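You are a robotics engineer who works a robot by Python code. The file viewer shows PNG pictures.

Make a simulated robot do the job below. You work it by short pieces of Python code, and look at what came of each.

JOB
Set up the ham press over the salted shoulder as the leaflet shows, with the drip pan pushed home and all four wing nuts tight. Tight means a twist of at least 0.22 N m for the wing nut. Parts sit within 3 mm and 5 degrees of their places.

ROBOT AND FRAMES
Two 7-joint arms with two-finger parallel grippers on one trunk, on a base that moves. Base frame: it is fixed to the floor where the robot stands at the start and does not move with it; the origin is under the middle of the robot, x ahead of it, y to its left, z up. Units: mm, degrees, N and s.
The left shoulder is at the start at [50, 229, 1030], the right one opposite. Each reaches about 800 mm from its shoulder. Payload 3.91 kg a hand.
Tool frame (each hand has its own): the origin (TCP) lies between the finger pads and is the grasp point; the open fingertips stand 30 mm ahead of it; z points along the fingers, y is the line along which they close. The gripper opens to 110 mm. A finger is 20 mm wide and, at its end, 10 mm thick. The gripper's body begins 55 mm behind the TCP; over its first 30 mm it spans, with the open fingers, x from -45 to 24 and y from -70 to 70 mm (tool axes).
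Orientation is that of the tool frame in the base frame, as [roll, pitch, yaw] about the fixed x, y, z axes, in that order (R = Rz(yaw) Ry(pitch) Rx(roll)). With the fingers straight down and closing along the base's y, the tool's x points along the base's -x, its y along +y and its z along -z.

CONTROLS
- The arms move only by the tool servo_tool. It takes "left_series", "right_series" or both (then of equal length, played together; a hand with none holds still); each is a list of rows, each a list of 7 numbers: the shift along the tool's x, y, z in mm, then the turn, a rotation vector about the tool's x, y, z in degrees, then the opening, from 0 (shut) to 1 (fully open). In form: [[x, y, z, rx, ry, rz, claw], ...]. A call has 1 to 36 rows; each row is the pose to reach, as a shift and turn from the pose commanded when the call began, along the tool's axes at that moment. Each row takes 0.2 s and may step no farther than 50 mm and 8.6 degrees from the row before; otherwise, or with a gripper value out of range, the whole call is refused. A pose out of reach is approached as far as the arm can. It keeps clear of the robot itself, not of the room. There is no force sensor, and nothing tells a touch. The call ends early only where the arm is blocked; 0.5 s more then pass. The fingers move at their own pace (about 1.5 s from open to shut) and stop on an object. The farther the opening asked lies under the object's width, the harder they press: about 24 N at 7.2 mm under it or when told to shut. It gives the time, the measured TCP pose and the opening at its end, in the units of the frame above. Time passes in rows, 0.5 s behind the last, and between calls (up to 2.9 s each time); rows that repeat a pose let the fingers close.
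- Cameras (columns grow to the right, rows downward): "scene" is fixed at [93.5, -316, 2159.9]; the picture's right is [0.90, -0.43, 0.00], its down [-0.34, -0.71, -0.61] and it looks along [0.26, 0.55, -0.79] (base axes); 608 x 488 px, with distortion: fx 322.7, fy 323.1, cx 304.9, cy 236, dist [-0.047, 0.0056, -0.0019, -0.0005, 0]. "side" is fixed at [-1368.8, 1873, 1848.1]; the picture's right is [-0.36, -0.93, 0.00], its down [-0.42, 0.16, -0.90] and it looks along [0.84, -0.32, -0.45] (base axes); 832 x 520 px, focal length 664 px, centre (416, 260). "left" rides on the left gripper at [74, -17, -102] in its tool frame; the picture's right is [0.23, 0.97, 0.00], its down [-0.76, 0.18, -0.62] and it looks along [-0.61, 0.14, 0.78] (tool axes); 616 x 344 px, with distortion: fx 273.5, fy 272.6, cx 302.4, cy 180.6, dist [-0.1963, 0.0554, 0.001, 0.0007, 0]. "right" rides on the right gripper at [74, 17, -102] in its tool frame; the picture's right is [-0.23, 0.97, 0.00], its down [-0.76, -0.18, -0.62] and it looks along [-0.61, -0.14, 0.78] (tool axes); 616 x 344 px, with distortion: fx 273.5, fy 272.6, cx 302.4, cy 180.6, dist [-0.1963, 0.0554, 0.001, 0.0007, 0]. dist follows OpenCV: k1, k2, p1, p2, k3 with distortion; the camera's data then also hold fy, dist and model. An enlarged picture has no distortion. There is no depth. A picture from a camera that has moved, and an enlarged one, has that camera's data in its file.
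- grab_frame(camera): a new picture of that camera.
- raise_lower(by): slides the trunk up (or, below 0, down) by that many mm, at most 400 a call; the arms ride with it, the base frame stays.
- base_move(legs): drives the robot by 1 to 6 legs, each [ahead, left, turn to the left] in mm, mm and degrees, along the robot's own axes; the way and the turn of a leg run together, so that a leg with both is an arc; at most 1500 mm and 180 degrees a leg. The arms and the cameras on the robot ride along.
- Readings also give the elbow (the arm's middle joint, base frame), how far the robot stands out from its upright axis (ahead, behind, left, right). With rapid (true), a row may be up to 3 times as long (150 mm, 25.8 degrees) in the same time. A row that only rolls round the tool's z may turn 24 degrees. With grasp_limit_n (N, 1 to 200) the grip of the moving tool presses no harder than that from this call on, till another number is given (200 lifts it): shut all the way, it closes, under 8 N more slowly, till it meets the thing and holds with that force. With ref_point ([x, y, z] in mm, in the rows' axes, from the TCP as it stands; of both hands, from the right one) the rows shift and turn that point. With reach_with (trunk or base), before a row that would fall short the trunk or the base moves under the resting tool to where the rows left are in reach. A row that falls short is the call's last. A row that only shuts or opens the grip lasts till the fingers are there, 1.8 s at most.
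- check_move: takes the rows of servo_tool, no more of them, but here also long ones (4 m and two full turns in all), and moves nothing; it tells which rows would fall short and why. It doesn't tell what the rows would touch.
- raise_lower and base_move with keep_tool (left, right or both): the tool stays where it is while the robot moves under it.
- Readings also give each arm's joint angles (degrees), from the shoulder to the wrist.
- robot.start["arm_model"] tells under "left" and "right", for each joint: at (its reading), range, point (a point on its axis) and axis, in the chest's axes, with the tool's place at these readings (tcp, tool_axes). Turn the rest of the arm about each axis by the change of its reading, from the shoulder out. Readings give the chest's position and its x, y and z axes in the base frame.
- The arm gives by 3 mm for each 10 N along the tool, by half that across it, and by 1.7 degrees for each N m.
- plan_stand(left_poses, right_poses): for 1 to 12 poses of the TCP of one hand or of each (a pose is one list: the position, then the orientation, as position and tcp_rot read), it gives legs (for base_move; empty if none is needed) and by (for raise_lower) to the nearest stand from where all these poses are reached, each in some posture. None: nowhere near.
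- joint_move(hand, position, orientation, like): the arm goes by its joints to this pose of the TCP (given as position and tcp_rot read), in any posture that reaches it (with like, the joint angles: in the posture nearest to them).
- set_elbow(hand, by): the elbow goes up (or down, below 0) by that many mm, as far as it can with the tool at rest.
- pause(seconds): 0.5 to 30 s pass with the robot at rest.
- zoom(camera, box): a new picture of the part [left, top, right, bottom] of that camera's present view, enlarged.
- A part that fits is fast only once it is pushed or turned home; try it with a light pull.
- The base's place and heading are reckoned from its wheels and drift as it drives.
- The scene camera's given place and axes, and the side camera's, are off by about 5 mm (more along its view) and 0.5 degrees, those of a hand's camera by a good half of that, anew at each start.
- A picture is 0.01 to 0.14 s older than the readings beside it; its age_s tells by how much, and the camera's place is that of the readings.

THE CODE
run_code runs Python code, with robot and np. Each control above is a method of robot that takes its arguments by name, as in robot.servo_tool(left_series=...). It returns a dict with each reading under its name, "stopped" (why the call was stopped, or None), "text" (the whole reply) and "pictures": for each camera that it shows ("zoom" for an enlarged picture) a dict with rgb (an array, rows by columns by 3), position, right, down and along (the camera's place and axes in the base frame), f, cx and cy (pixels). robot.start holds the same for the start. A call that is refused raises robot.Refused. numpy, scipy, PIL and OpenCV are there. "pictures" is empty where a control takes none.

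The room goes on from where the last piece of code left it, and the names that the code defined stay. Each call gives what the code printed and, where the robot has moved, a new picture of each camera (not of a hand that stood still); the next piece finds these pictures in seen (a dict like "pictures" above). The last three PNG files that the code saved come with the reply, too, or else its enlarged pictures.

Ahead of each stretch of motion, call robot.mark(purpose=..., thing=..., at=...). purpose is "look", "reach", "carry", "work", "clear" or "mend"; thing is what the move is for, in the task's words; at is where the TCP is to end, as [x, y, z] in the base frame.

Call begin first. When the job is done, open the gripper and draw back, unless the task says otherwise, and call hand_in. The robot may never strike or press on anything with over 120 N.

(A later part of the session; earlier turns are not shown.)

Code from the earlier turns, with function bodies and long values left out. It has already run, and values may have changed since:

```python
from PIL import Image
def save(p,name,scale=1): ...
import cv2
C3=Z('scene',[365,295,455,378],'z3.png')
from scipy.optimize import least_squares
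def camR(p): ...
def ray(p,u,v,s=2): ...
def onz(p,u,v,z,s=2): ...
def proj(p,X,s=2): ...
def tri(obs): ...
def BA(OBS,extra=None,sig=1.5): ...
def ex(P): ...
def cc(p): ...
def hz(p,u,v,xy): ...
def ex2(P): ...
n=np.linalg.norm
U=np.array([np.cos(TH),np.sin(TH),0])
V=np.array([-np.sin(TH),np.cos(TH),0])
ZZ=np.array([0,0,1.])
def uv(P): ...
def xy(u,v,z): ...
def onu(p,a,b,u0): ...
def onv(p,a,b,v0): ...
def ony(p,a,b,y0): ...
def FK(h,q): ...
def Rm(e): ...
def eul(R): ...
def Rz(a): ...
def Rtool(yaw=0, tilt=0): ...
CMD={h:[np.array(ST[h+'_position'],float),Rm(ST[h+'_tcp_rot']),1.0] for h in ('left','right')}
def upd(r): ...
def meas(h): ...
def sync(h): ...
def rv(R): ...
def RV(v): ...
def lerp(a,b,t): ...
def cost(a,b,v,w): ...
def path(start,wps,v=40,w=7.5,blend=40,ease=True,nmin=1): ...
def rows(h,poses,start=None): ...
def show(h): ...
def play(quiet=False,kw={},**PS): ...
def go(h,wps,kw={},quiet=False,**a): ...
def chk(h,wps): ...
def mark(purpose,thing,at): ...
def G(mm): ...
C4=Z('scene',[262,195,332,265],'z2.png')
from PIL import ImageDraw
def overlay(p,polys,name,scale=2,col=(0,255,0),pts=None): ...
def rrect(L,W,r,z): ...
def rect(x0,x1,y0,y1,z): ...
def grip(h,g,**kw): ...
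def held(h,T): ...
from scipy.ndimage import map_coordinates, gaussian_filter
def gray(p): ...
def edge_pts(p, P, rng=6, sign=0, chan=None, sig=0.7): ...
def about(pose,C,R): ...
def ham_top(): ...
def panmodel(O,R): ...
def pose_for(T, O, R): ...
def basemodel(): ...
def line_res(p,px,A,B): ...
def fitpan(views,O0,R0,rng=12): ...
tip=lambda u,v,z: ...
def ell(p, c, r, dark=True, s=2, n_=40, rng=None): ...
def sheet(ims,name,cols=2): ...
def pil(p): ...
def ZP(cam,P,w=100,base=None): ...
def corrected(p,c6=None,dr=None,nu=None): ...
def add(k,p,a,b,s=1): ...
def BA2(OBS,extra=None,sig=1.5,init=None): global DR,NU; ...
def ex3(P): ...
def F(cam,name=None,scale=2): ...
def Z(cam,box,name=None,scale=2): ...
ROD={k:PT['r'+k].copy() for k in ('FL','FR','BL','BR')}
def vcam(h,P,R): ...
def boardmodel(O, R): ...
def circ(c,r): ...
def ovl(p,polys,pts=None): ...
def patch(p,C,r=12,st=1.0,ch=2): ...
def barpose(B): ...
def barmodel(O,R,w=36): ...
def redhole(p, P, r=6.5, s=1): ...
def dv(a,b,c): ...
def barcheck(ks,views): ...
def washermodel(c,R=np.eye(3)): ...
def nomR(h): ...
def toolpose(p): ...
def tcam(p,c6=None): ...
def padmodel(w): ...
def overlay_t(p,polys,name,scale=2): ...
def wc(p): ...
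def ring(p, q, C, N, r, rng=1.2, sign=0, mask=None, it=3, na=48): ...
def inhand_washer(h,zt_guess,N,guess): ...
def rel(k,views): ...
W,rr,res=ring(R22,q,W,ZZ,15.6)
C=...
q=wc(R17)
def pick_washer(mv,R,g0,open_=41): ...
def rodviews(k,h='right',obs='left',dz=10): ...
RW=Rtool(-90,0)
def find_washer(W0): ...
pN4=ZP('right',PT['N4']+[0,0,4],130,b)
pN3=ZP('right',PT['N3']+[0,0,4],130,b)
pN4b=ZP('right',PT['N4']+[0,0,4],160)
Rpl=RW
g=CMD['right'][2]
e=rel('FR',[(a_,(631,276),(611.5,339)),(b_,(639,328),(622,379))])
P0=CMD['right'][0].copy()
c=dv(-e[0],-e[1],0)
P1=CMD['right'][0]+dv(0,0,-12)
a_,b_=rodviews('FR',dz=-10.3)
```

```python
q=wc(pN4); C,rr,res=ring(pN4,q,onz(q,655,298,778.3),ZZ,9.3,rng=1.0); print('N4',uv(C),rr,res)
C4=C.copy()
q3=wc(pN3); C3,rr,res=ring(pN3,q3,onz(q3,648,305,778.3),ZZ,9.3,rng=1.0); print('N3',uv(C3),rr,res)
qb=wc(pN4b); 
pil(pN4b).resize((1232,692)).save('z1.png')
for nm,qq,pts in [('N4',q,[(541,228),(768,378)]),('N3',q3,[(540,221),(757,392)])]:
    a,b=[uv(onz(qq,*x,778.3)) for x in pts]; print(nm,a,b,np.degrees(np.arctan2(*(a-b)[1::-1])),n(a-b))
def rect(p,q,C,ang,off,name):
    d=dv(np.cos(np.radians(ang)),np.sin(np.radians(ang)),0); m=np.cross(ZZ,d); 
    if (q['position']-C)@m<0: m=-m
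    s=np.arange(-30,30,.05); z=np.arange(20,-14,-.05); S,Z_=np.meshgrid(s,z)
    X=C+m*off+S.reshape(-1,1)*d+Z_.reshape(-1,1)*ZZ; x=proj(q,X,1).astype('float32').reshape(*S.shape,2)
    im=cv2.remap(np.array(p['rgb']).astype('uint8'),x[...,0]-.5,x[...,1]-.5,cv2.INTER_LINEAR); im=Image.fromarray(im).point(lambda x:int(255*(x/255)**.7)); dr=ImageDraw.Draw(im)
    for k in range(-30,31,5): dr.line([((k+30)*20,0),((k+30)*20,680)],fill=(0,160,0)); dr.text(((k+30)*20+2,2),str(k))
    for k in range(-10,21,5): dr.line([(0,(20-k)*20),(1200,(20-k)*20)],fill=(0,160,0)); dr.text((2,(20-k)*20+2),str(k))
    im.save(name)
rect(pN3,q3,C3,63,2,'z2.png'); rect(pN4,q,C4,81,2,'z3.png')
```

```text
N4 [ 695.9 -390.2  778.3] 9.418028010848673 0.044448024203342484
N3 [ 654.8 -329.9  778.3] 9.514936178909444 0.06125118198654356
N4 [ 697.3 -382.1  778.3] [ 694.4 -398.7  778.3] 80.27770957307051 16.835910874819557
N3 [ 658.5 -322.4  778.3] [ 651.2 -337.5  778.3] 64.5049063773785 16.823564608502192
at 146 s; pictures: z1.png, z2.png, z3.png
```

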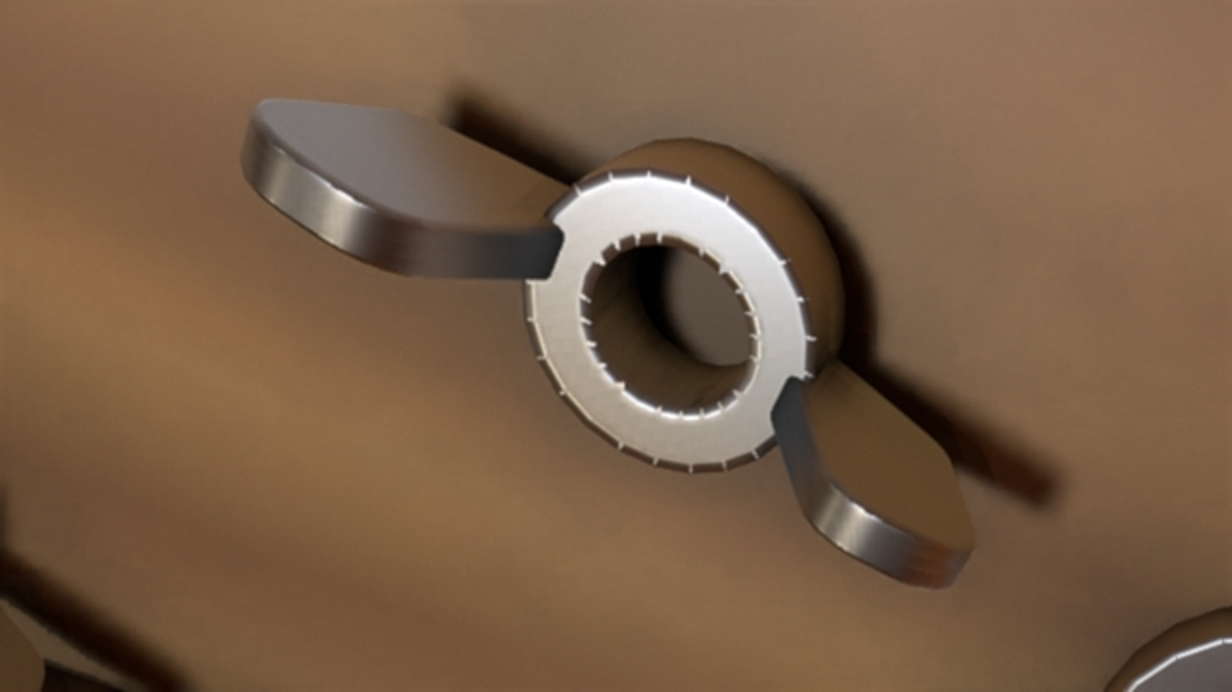

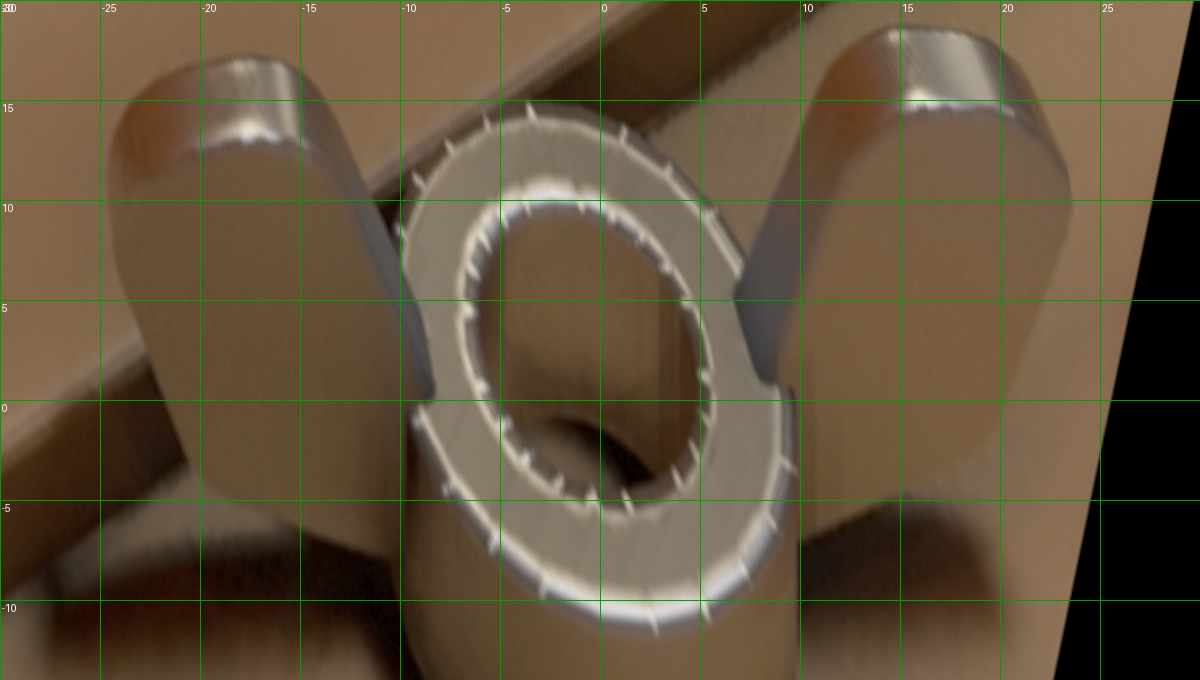

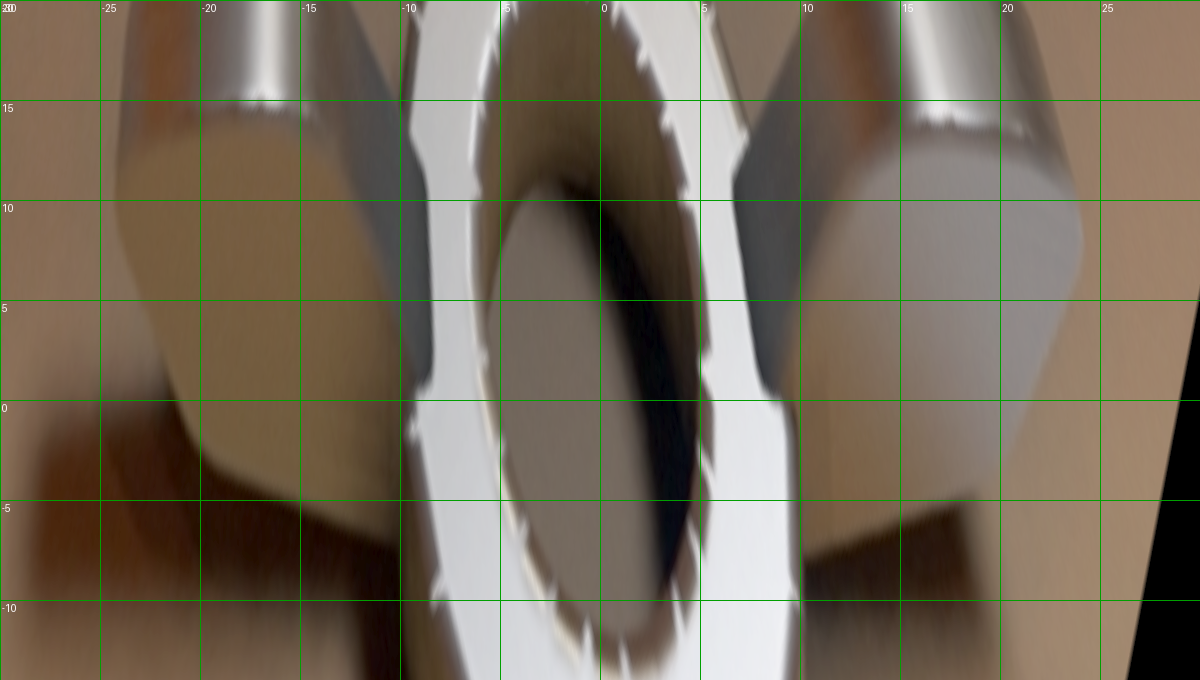

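```python
from scipy.interpolate import interp1d
PROF=np.array([[8.6,0.5],[10.6,5.5],[12.8,10.8],[14.0,12.6],[15.5,13.6],[17.5,14.0],[20,13.6],[22,12.5],[23.4,10.8],[24,8.8]])
def nutcurves(side=None):
    cs=[]
    for a0 in (0,180):
        t=np.radians(np.arange(a0+22,a0+159,6)); cs.append(np.c_[9.42*np.cos(t),9.42*np.sin(t),0*t-.2])
    t=np.radians(np.arange(0,361,10)); cs.append(np.c_[5.45*np.cos(t),5.45*np.sin(t),0*t-.1])
    s=np.r_[0,np.cumsum(n(np.diff(PROF,axis=0),axis=1))]; pr=interp1d(s,PROF,axis=0)(np.linspace(0,s[-1],22))
    for sx in (1,-1):
        for sy in (1,-1): cs.append(np.c_[sx*pr[:,0],0*pr[:,0]+sy*1.9,pr[:,1]])
    return cs
NC=nutcurves()
def nutR(ang): 
    d=dv(np.cos(np.radians(ang)),np.sin(np.radians(ang)),0); return np.c_[d,np.cross(ZZ,d),ZZ]
def fitnut(p,q,C,R,free=(0,1,5),rngs=(2.5,1.2,.6,.5),vis=None):
    # C: hub top centre, R: nut axes (x along wings, z up); free: indices of [dx,dy,dz,rx,ry,rz] in the nut's axes
    g=gaussian_filter(gray(p),1.0); g=np.sqrt(np.maximum(g,0)); C=np.array(C,float); free=list(free)
    for rng in rngs:
        ppm=q['f']/((C-q['position'])@q['along']); M=[];Nn=[];T=[];Wt=[]
        for c in NC:
            x=proj(q,C+c@R.T,1); t=np.gradient(x,axis=0); t/=n(t,axis=1)[:,None]+1e-9; nn=np.c_[-t[:,1],t[:,0]]
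            s=np.arange(-rng*ppm,rng*ppm,.4)
            for i in range(len(c)):
                if vis is not None and not vis(c[i]): continue
                xx=x[i]+s[:,None]*nn[i]
                if xx.min()<1 or xx[:,0].max()>g.shape[1]-1 or xx[:,1].max()>g.shape[0]-1: continue
                dd=np.abs(np.gradient(map_coordinates(g,[xx[:,1]-.5,xx[:,0]-.5],order=1)))*np.exp(-.5*(s/(rng*ppm*.8))**2); k=np.argmax(dd)
                M.append(c[i]);Nn.append(nn[i]);T.append(xx[k]);Wt.append(dd[k])
        M,Nn,T,Wt=map(np.array,(M,Nn,T,Wt)); Wt=np.minimum(1,Wt/np.median(Wt))
        def pose(x):
            d=np.zeros(6); d[free]=x; return C+R@d[:3],R@RV(d[3:])
        def f(x):
            c,r=pose(x); return Wt*((proj(q,c+M@r.T,1)-T)*Nn).sum(1)/ppm
        s=least_squares(f,np.zeros(len(free)),loss='cauchy',f_scale=max(.15,rng*.2)); C,R=pose(s.x)
    return C,R,float(np.median(np.abs(s.fun)))
def drawq(p,q,polys,name,gam=.7):
    im=pil(p); im=im.resize((im.width*2,im.height*2),Image.LANCZOS).point(lambda x:int(255*(x/255)**gam)); d=ImageDraw.Draw(im)
    for P in polys: d.line([tuple(a) for a in proj(q,P,2)],fill=(0,255,0),width=1)
    if name: im.save(name)
    return im
def nutang(R): d=R[:,0]; return float(np.degrees(np.arctan2(d@V,d@U)))
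for p_,C0,a0,nm in [(pN4,C4+dv(1,-1,0),84,'z1.png'),(pN3,C3+dv(1,1,0),60,'z2.png'),(pN4b,C4,80,'z3.png')]:
    q=wc(p_); C,R,res=fitnut(p_,q,C0,nutR(a0)); print(uv(C),nutang(R),res)
    C2,R2,res=fitnut(p_,q,C,R,free=range(6),rngs=(.6,.5,.4)); print('  6dof',uv(C2),nutang(R2),uv(R2[:,2]*57.3),res)
    drawq(p_,q,[C+c@R.T for c in NC],nm)
```

```text
[ 695.9 -390.3  778.3] 80.31271048945382 0.06825426608206187
  6dof [ 696.  -390.4  779. ] 80.25654550757689 [ 1.4 -0.9 57.3] 0.03843591296251006
[ 654.8 -329.8  778.3] 64.9332598013119 0.10570939601323878
  6dof [ 655.2 -330.2  779.2] 64.99825073146523 [ 1.4 -0.9 57.3] 0.041410398225154424
[ 694.8 -390.6  778.3] 80.38752064765812 0.08024848574744305
  6dof [ 695.3 -390.8  780. ] 80.19689815448153 [ 1.7 -1.2 57.3] 0.03949056571499583
at 146 s; pictures: z1.png, z2.png, z3.png
```

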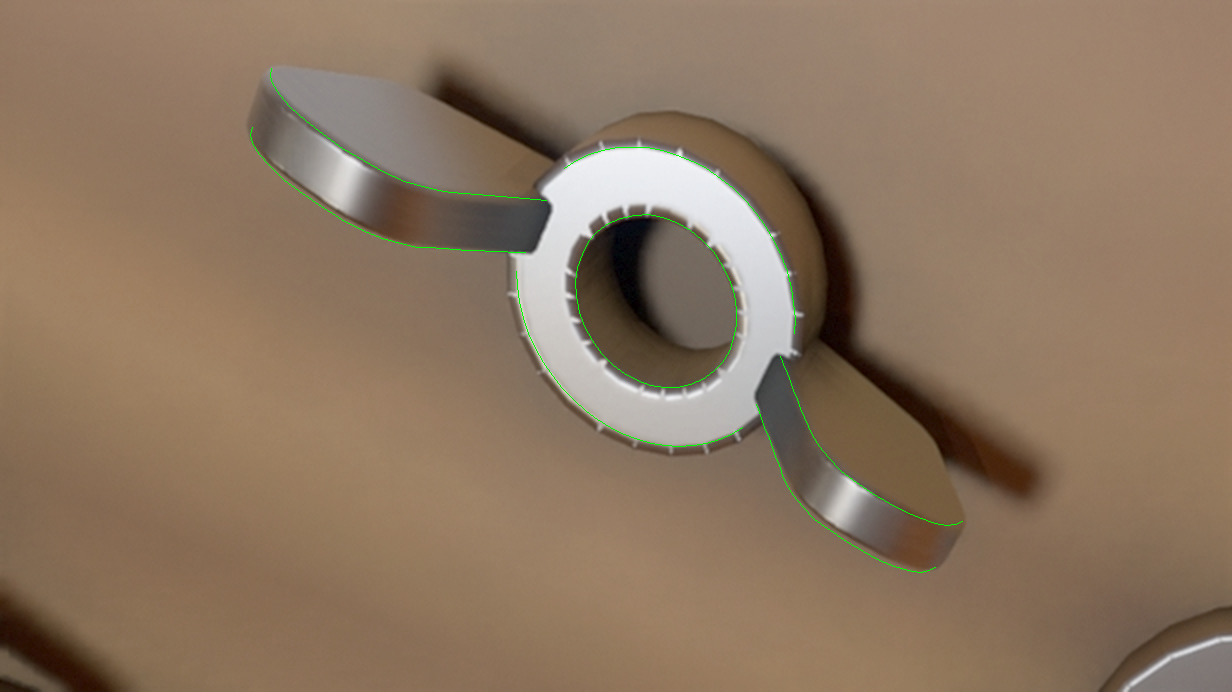

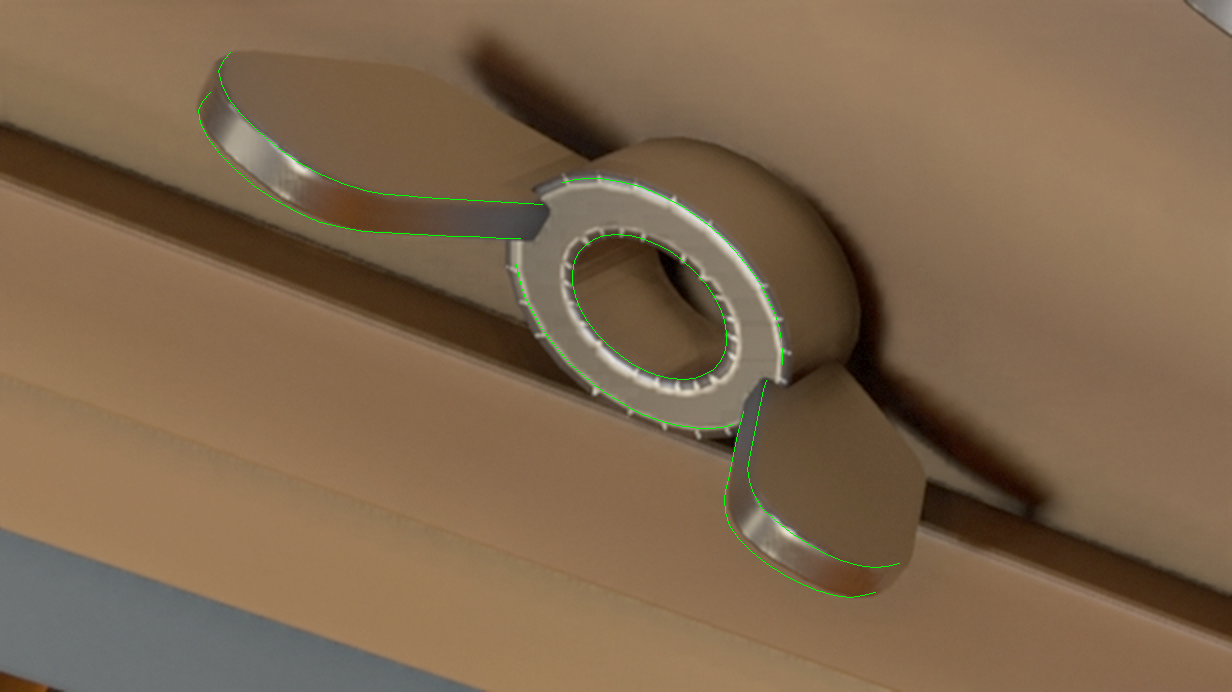

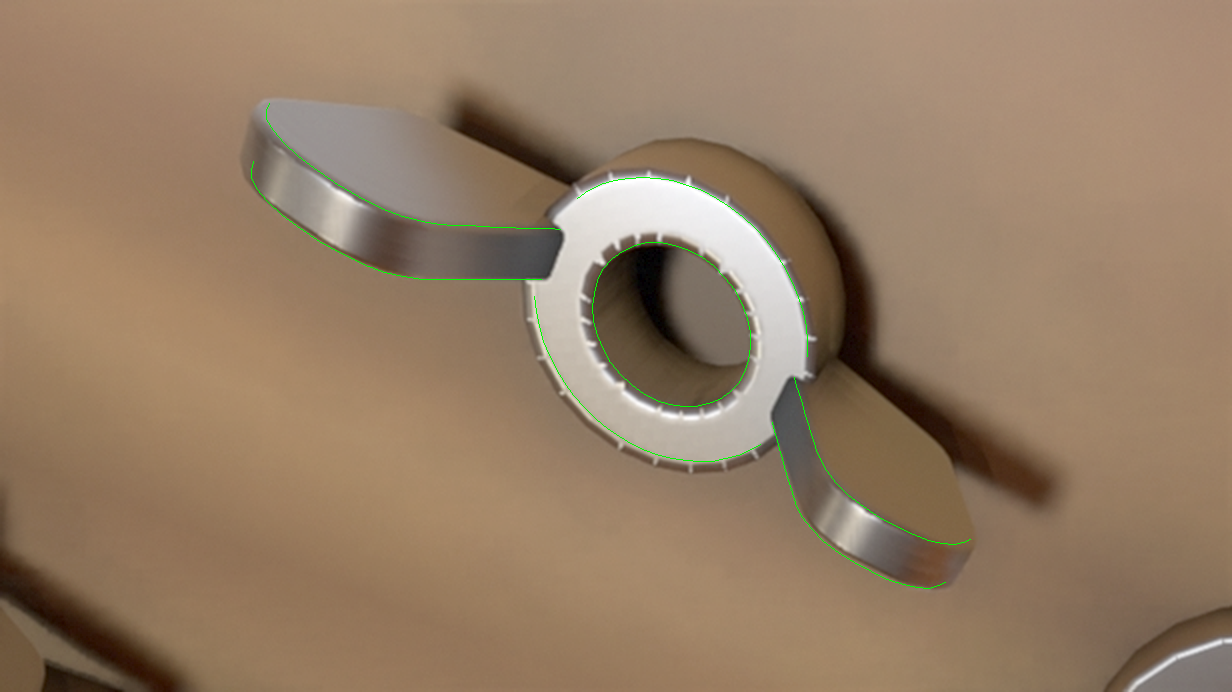

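```python
PROF0=PROF.copy()
for sc in (1.0,1.04,1.08):
    PROF=PROF0*[1,sc]; NC=nutcurves()
    for p_,C0,a0 in [(pN4,C4,80.3),(pN3,C3,65),(pN4b,C4+dv(-1,0,0),80.3)]:
        q=wc(p_); C,R,res=fitnut(p_,q,C0,nutR(a0)); C2,R2,res=fitnut(p_,q,C,R,free=range(6),rngs=(.6,.5,.4)); print(sc,'6dof',uv(C2),round(nutang(R2),1),uv(R2[:,2]*57.3),round(res,3))
PROF=PROF0*[1,1.04]; NC=nutcurves()
for p_,C0,a0,nm in [(pN3,C3,65,'z1.png'),(pN4,C4,80.3,'z2.png')]:
    q=wc(p_); C,R,res=fitnut(p_,q,C0,nutR(a0))
    drawq(p_,q,[circ(C-[0,0,h_],r_) for h_ in (10,12) for r_ in (10,5.3)],nm)
```

```text
1.0 6dof [ 696.  -390.4  779. ] 80.3 [ 1.4 -0.9 57.3] 0.044
1.0 6dof [ 655.1 -330.2  779. ] 64.9 [ 1.5 -0.9 57.3] 0.039
1.0 6dof [ 695.3 -390.8  780. ] 80.2 [ 1.7 -1.2 57.3] 0.039
1.04 6dof [ 695.9 -390.3  778.6] 80.2 [ 2.  -1.2 57.3] 0.048
1.04 6dof [ 654.7 -329.9  778.5] 63.8 [ 1.5 -1.2 57.3] 0.045
1.04 6dof [ 695.2 -390.8  779.7] 80.2 [ 2.3 -1.4 57.2] 0.035
1.08 6dof [ 696.  -390.4  778.8] 79.6 [ 1.9 -1.6 57.2] 0.045
1.08 6dof [ 654.9 -330.   778.7] 64.9 [ 1.8 -1.  57.3] 0.043
1.08 6dof [ 695.1 -390.7  779.4] 80.1 [ 2.9 -1.5 57.2] 0.036
at 146 s; pictures: z1.png, z2.png
```

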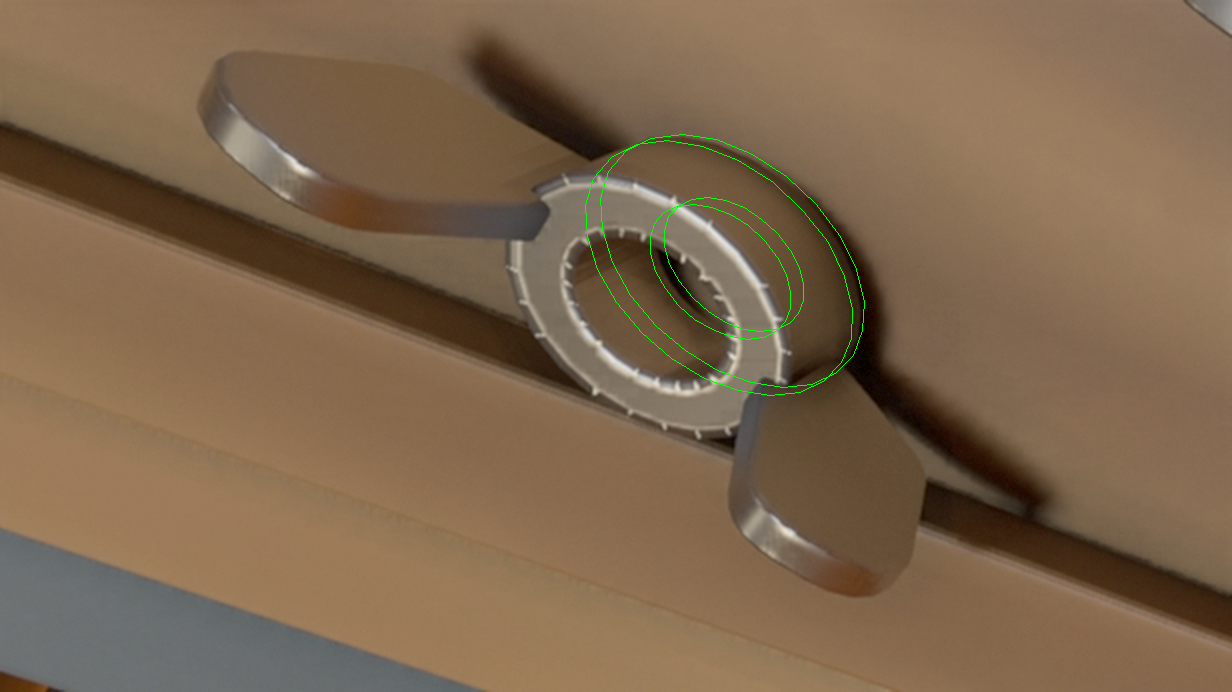

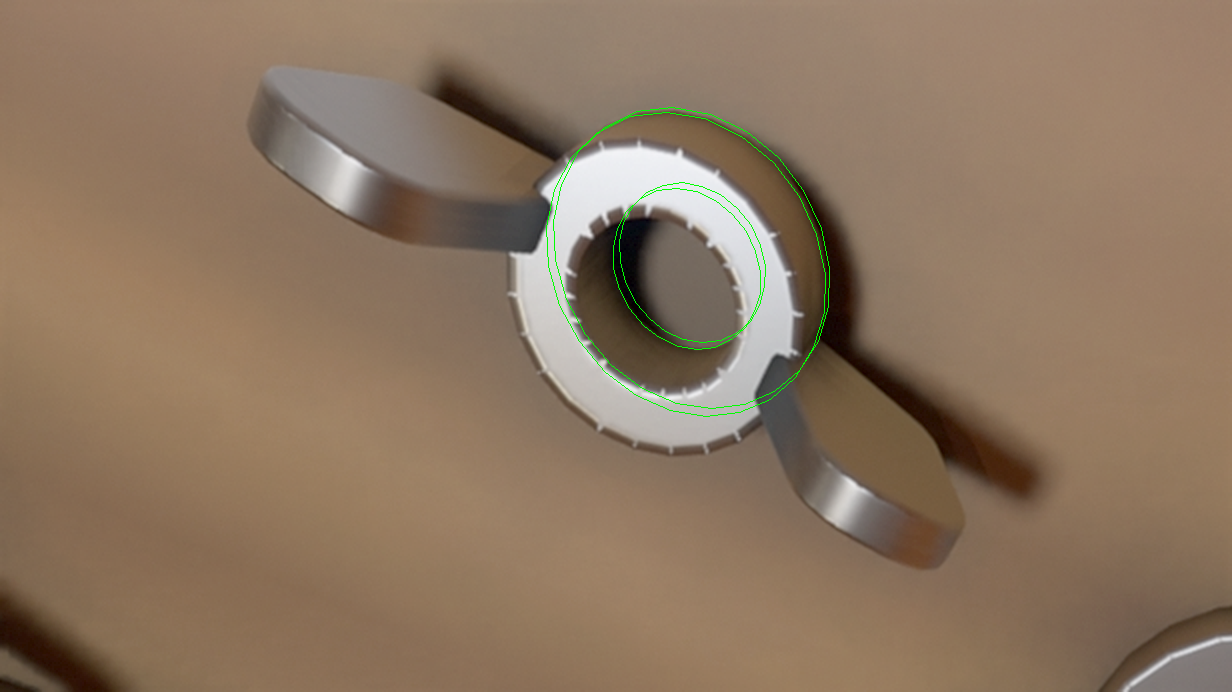

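```python
PROF=PROF0*[1,.97]; NC=nutcurves()
N0=xy(696.3,-272.8,778.5); RN=Rtool(-110,0)
Ph=N0+[0,0,27+33]
P0=CMD['right'][0].copy()
wps=[(P0+[0,0,50],RW,G(48)),(xy(725,-200,1030),Rtool(-100,0),G(60)),(Ph+dv(0,5,70),RN,G(60)),(Ph,RN,G(60))]
chk('right',wps)
mark('clear','fourth washer',P0+[0,0,50])
grip('right',G(42))
mark('reach','first wing nut',Ph)
go('right',wps,v=42,blend=40)
def find_nut(h,N0,a0,name='z2.png'):
    b=F(h); p=ZP(h,N0+[0,0,5],140,b); q=wc(p); C,R,res=fitnut(p,q,N0,nutR(a0),rngs=(4,2.5,1.2,.6,.5)); Pt,Rt=toolpose(p)
    C2,R2,res2=fitnut(p,q,C,R,free=range(6),rngs=(.6,.5,.4))
    drawq(p,q,[C+c@R.T for c in NC],name)
    print('nut',uv(C),round(nutang(R),1),round(res,3),'from TCP',uv(C-Pt),'| 6dof',uv(C2-Pt),round(nutang(R2),1),uv(R2[:,2]*57.3),round(res2,3))
    return C-Pt,nutang(R),C2-Pt
dN,aN,dN2=find_nut('right',N0,-20)
b=F('left'); sheet([ZP('left',ROD[k],60,b) for k in ROD],'z3.png') if False else None
b=ZP('left',ROD['FR'],100); overlay(b,[],'z3.png')
```

```text
every row is in reach
right uv [771.2 -74.4 999.9] err [ 0.1  1.3 -1. ] rot err [0.06, 0.13, 0.0] grip 41.6 q [ 88.1  29.3 -97.4 108.9 -94.1  82.5 -19.2] elbow [ 656.  -350.  1230.2] chest z 1242.6 t 147.1
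right uv [ 697.4 -273.3  839.4] err [ 1.1 -0.5  0.9] rot err [0.1, -0.1, 0.1] grip 59.3 q [  70.8   60.9 -108.4  110.9 -113.8   61.3  -21.5] elbow [ 513.4 -457.1 1179.9] chest z 1241.0 t 149.6
nut [ 695.4 -275.3  778.5] -20.7 0.108 from TCP [ -3.   -1.8 -62.4] | 6dof [ -2.6  -1.3 -60.2] -20.5 [ 0.6  2.6 57.2] 0.054
at 150 s; pictures: scene, right, side, z2.png, z3.png
```

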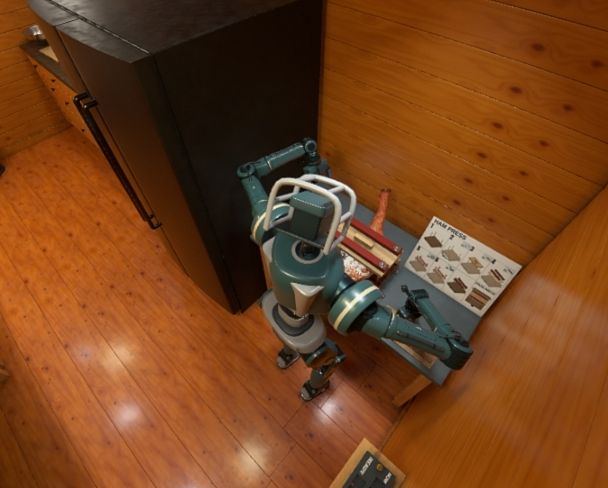

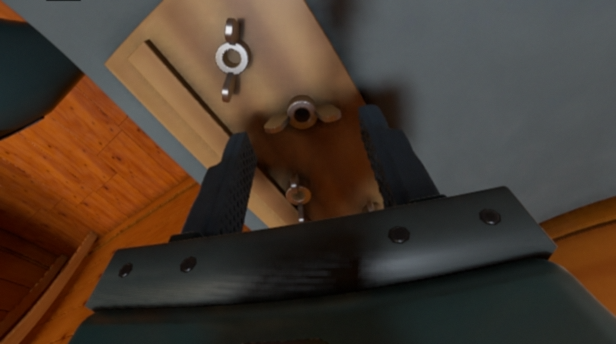

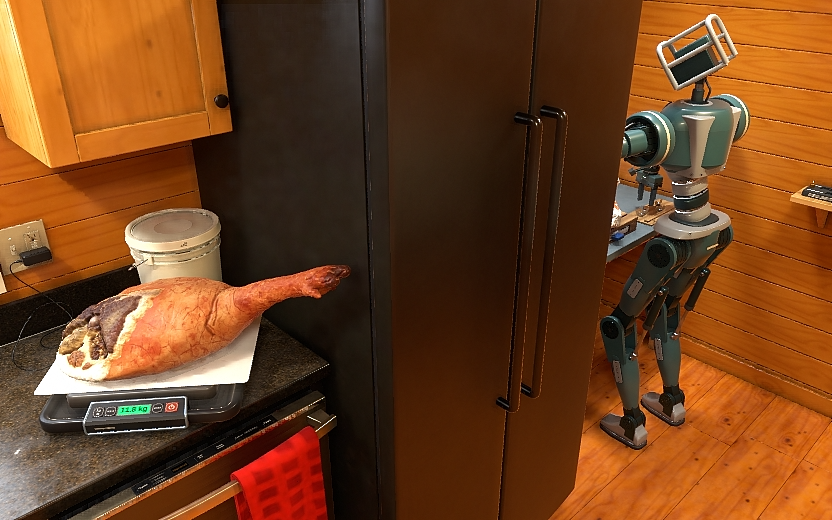

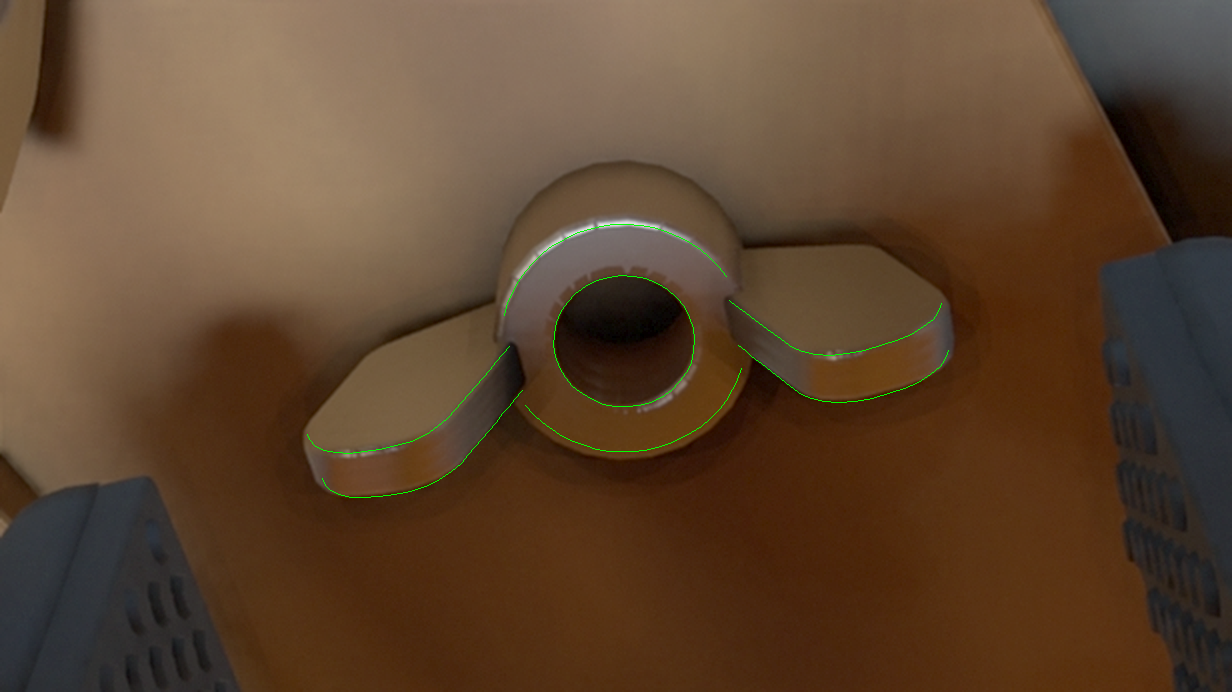

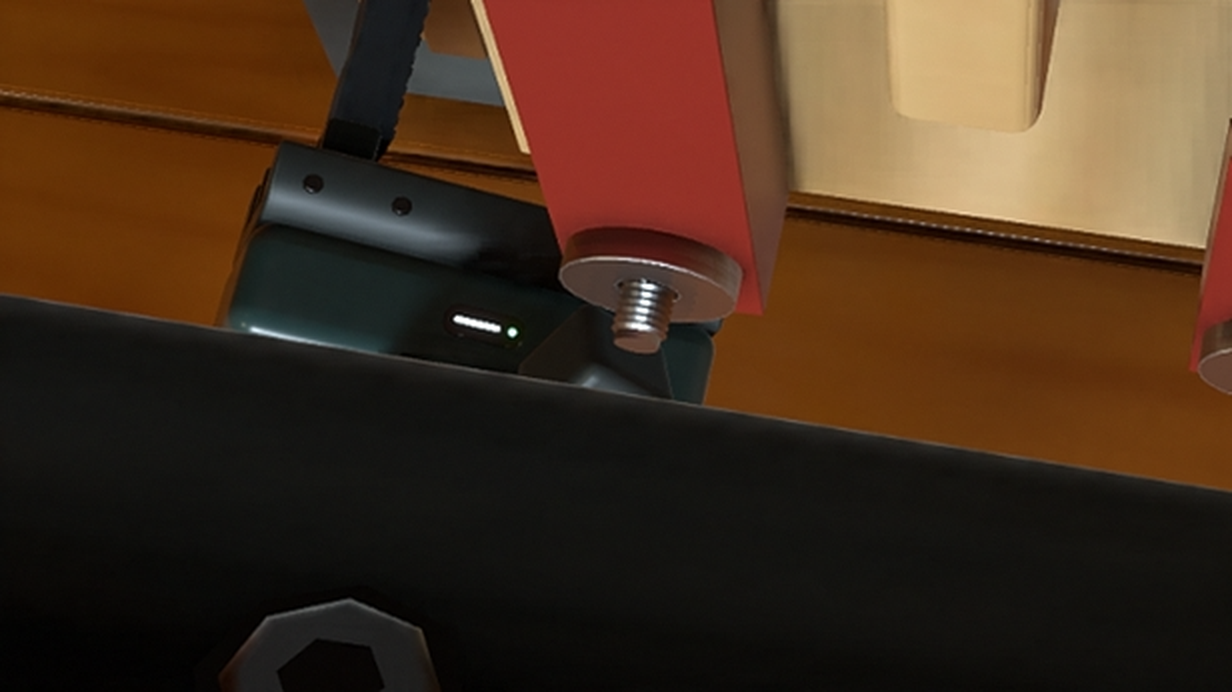

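```python
mv=(dN+dN2)/2+[0,0,27]
RN=Rtool(aN-90,0)
go('right',[(CMD['right'][0]+mv,RN,G(57))],v=18)
RT=np.c_[[0,1,0],[1,0,0],[0,0,-1]].astype(float)   # nut axes in the tool frame
def innut(h,C0=None,name='z1.png',a0=0,rngs=(3,2,1.2,.6,.5),w=150,pr=True):
    C0=np.array([0,0,27.]) if C0 is None else np.array(C0,float)
    b=F(h); q=tcam(b); c=proj(q,C0-[0,0,2],1); p=Z(h,[c[0]-w/2,c[1]-w*.28,c[0]+w/2,c[1]+w*.28]); q=tcam(p)
    C,R,res=fitnut(p,q,C0,RV([0,0,a0])@RT,free=(0,1,5),rngs=rngs)
    C2,R2,res2=fitnut(p,q,C,R,free=(0,1,2,5),rngs=(1,.6,.5))
    C3,R3,res3=fitnut(p,q,C2,R2,free=range(6),rngs=(.8,.5,.4))
    if name: drawq(p,q,[C2+c@R2.T for c in NC],name)
    if pr: print(h,'nut in tool: 4dof',np.round(C2,2).tolist(),'yaw %.1f'%rv(R2@RT.T)[2],'res %.3f'%res2,'| 6dof',np.round(C3,2).tolist(),np.round(rv(R3@RT.T),1).tolist(),'res %.3f'%res3)
    return dict(p=p,q=q,C=C2,R=R2,yaw=rv(R2@RT.T)[2],C6=C3,R6=R3,res=res2)
I=innut('right')
```

```text
right uv [ 693.4 -272.1  803.7] err [-0.1  2.3 -0.5] rot err [0.2, -0.1, -0.2] grip 57.2 q [  66.2   58.4 -109.3  106.7 -117.    57.2  -19.8] elbow [ 518.7 -451.  1163.7] chest z 1241.0 t 150.8
right nut in tool: 4dof [-0.97, 3.13, 25.88] yaw -0.6 res 0.087 | 6dof [-0.4, 3.29, 24.3] [0.2, -3.0, -0.2] res 0.054
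at 151 s; pictures: scene, right, side, z1.png
```

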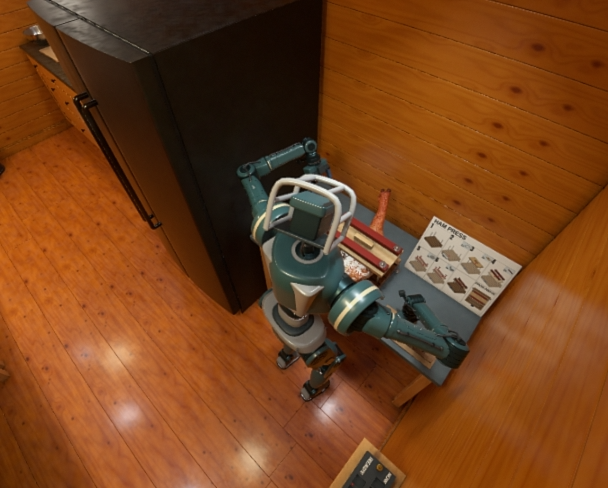

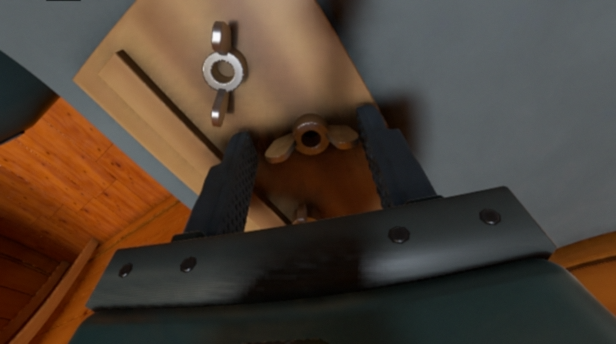

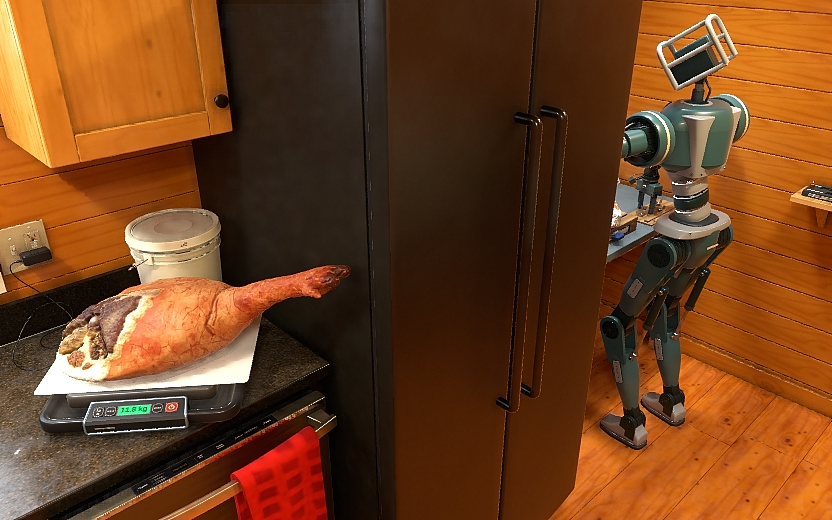

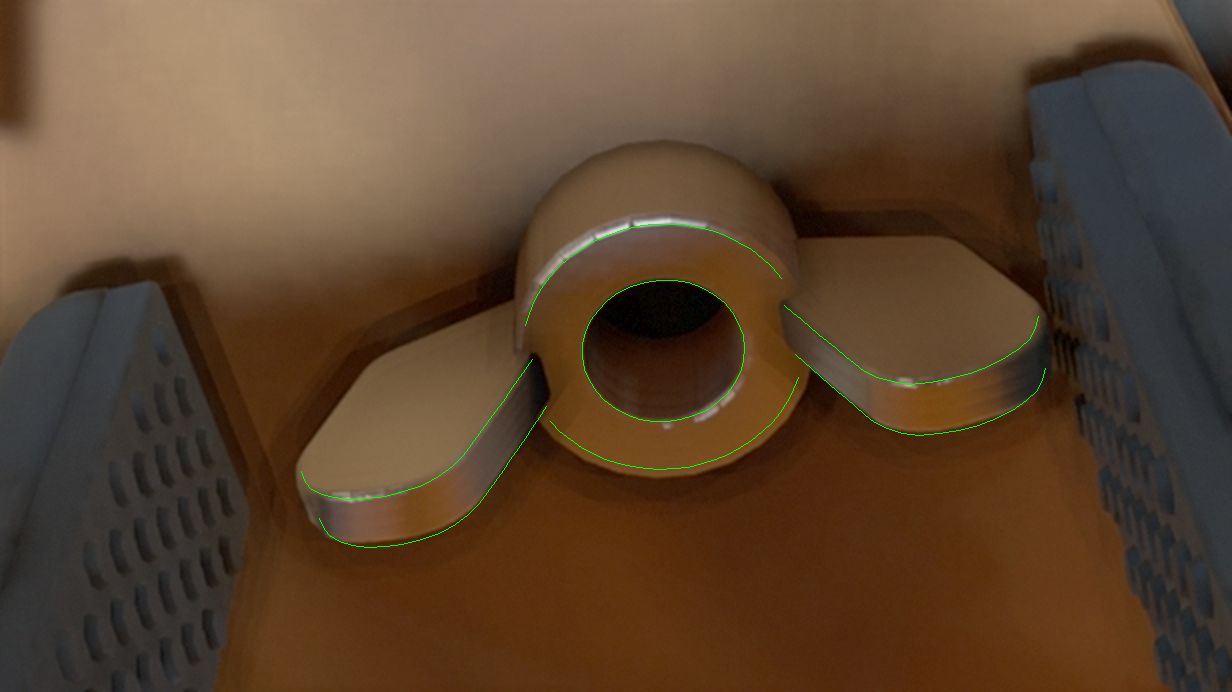

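```python
P=CMD['right'][0]+RN@np.array([-0.6,3.0,0])
play(right=[[P,RN,G(57)],[P,RN,G(54)],[P,RN,0]])
I=innut('right',[0,0,25.5])
```

```text
right uv [ 696.4 -273.3  804.2] err [ 0.3  2.6 -0. ] rot err [0.1, 0.0, -0.2] grip 47.2 q [  66.4   58.3 -109.1  106.  -116.4   57.2  -20.5] elbow [ 520.6 -448.6 1160.3] chest z 1241.0 t 152.4
right nut in tool: 4dof [-1.4, -0.23, 26.55] yaw -0.1 res 0.072 | 6dof [-0.77, -0.03, 24.8] [0.1, -3.1, -0.2] res 0.045
at 152 s; pictures: scene, right, side, z1.png
```

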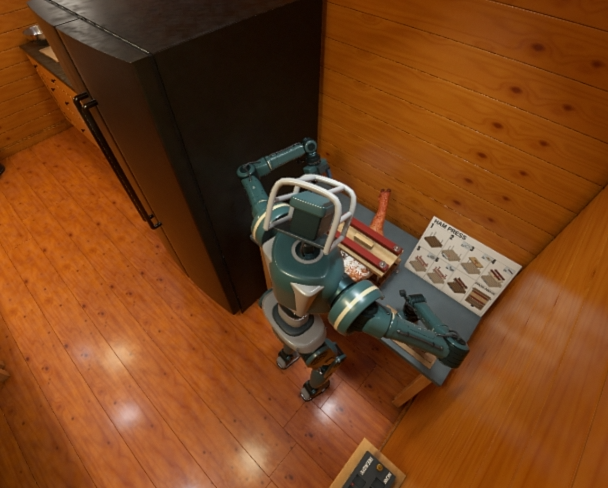

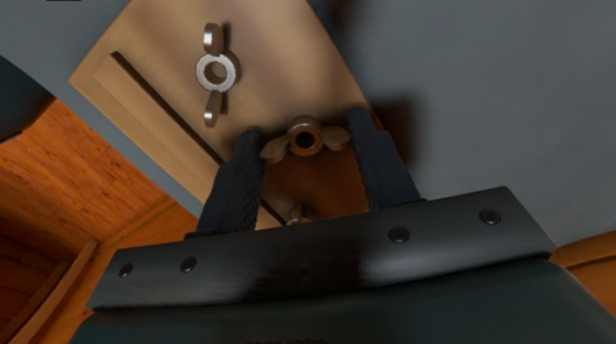

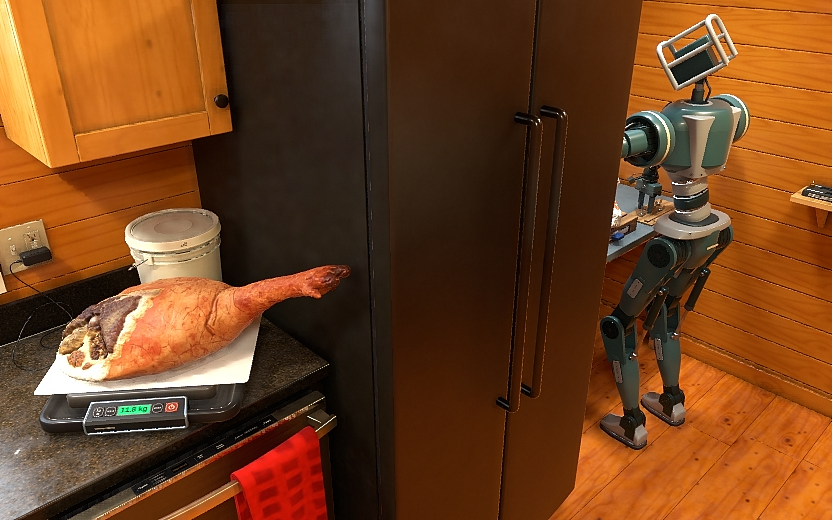

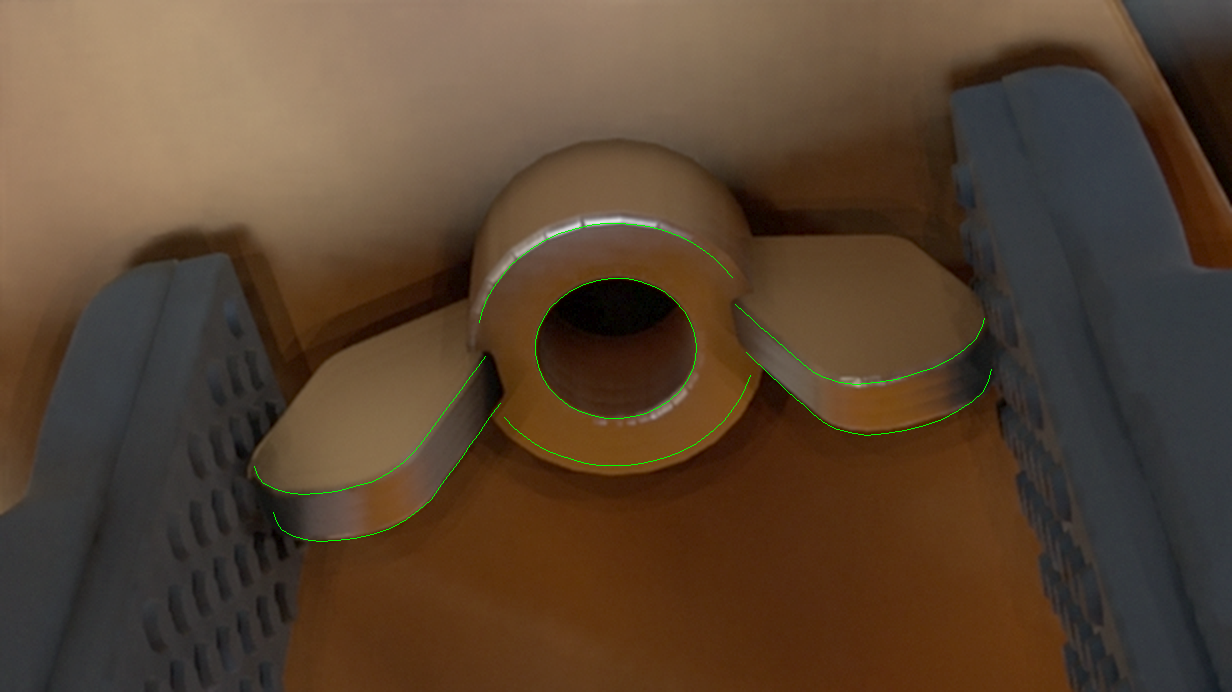

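```python
Cn=np.array([-1.1,-0.1,25.7]); Iref=I
Rpl=Rtool(40,0); g=0.
Ph=ROD['FL']+[0,0,15.5]-Rpl@Cn
P0=CMD['right'][0].copy()
wps=[(P0+dv(3,5,100),Rtool(-95,0),g),(xy(735,-170,1075),Rtool(-50,0),g),(Ph+dv(0,-10,40),Rtool(32,0),g),(Ph,Rpl,g)]
chk('right',wps)
mark('carry','first wing nut',Ph)
go('right',wps,v=42,w=8.2,blend=45)
def nutviews(k,h='right',obs='left',dz=15.5,w=130):
    R=nutR(np.degrees(np.arctan2(CMD[h][1][:,1]@V,CMD[h][1][:,1]@U))); C=ROD[k]+[0,0,dz]
    a=ZP(h,ROD[k]+[0,0,4],w); drawq(a,wc(a),[circ(ROD[k]-[0,0,10.5],15.6),circ(ROD[k],4)],'z2.png',.6)
    b=None
    if obs:
        b=ZP(obs,ROD[k]+[0,0,5],100 if obs!='scene' else 60); drawq(b,cc(b),[circ(ROD[k]-[0,0,10.5],15.6),circ(ROD[k],4),circ(C,10),circ(C-[0,0,11.3],10)],'z3.png',.6)
    return a,b
I=innut('right',Cn)
a_,b_=nutviews('FL')
```

```text
every row is in reach
right uv [ 769.8  213.1 1024.6] err [-1.3  0.2 -0.5] rot err [-0.18, -0.13, 0.1] grip 47.2 q [  89.4  -23.6  -95.2   65.1  -88.6   85.3 -140.4] elbow [ 693.6  -75.  1237.4] chest z 1246.1 t 157.1
right nut in tool: 4dof [-0.14, 0.05, 23.95] yaw -1.3 res 0.089 | 6dof [-0.29, 0.07, 24.02] [0.2, -2.0, -1.3] res 0.066
at 157 s; pictures: scene, right, side, z1.png, z2.png, z3.png
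```

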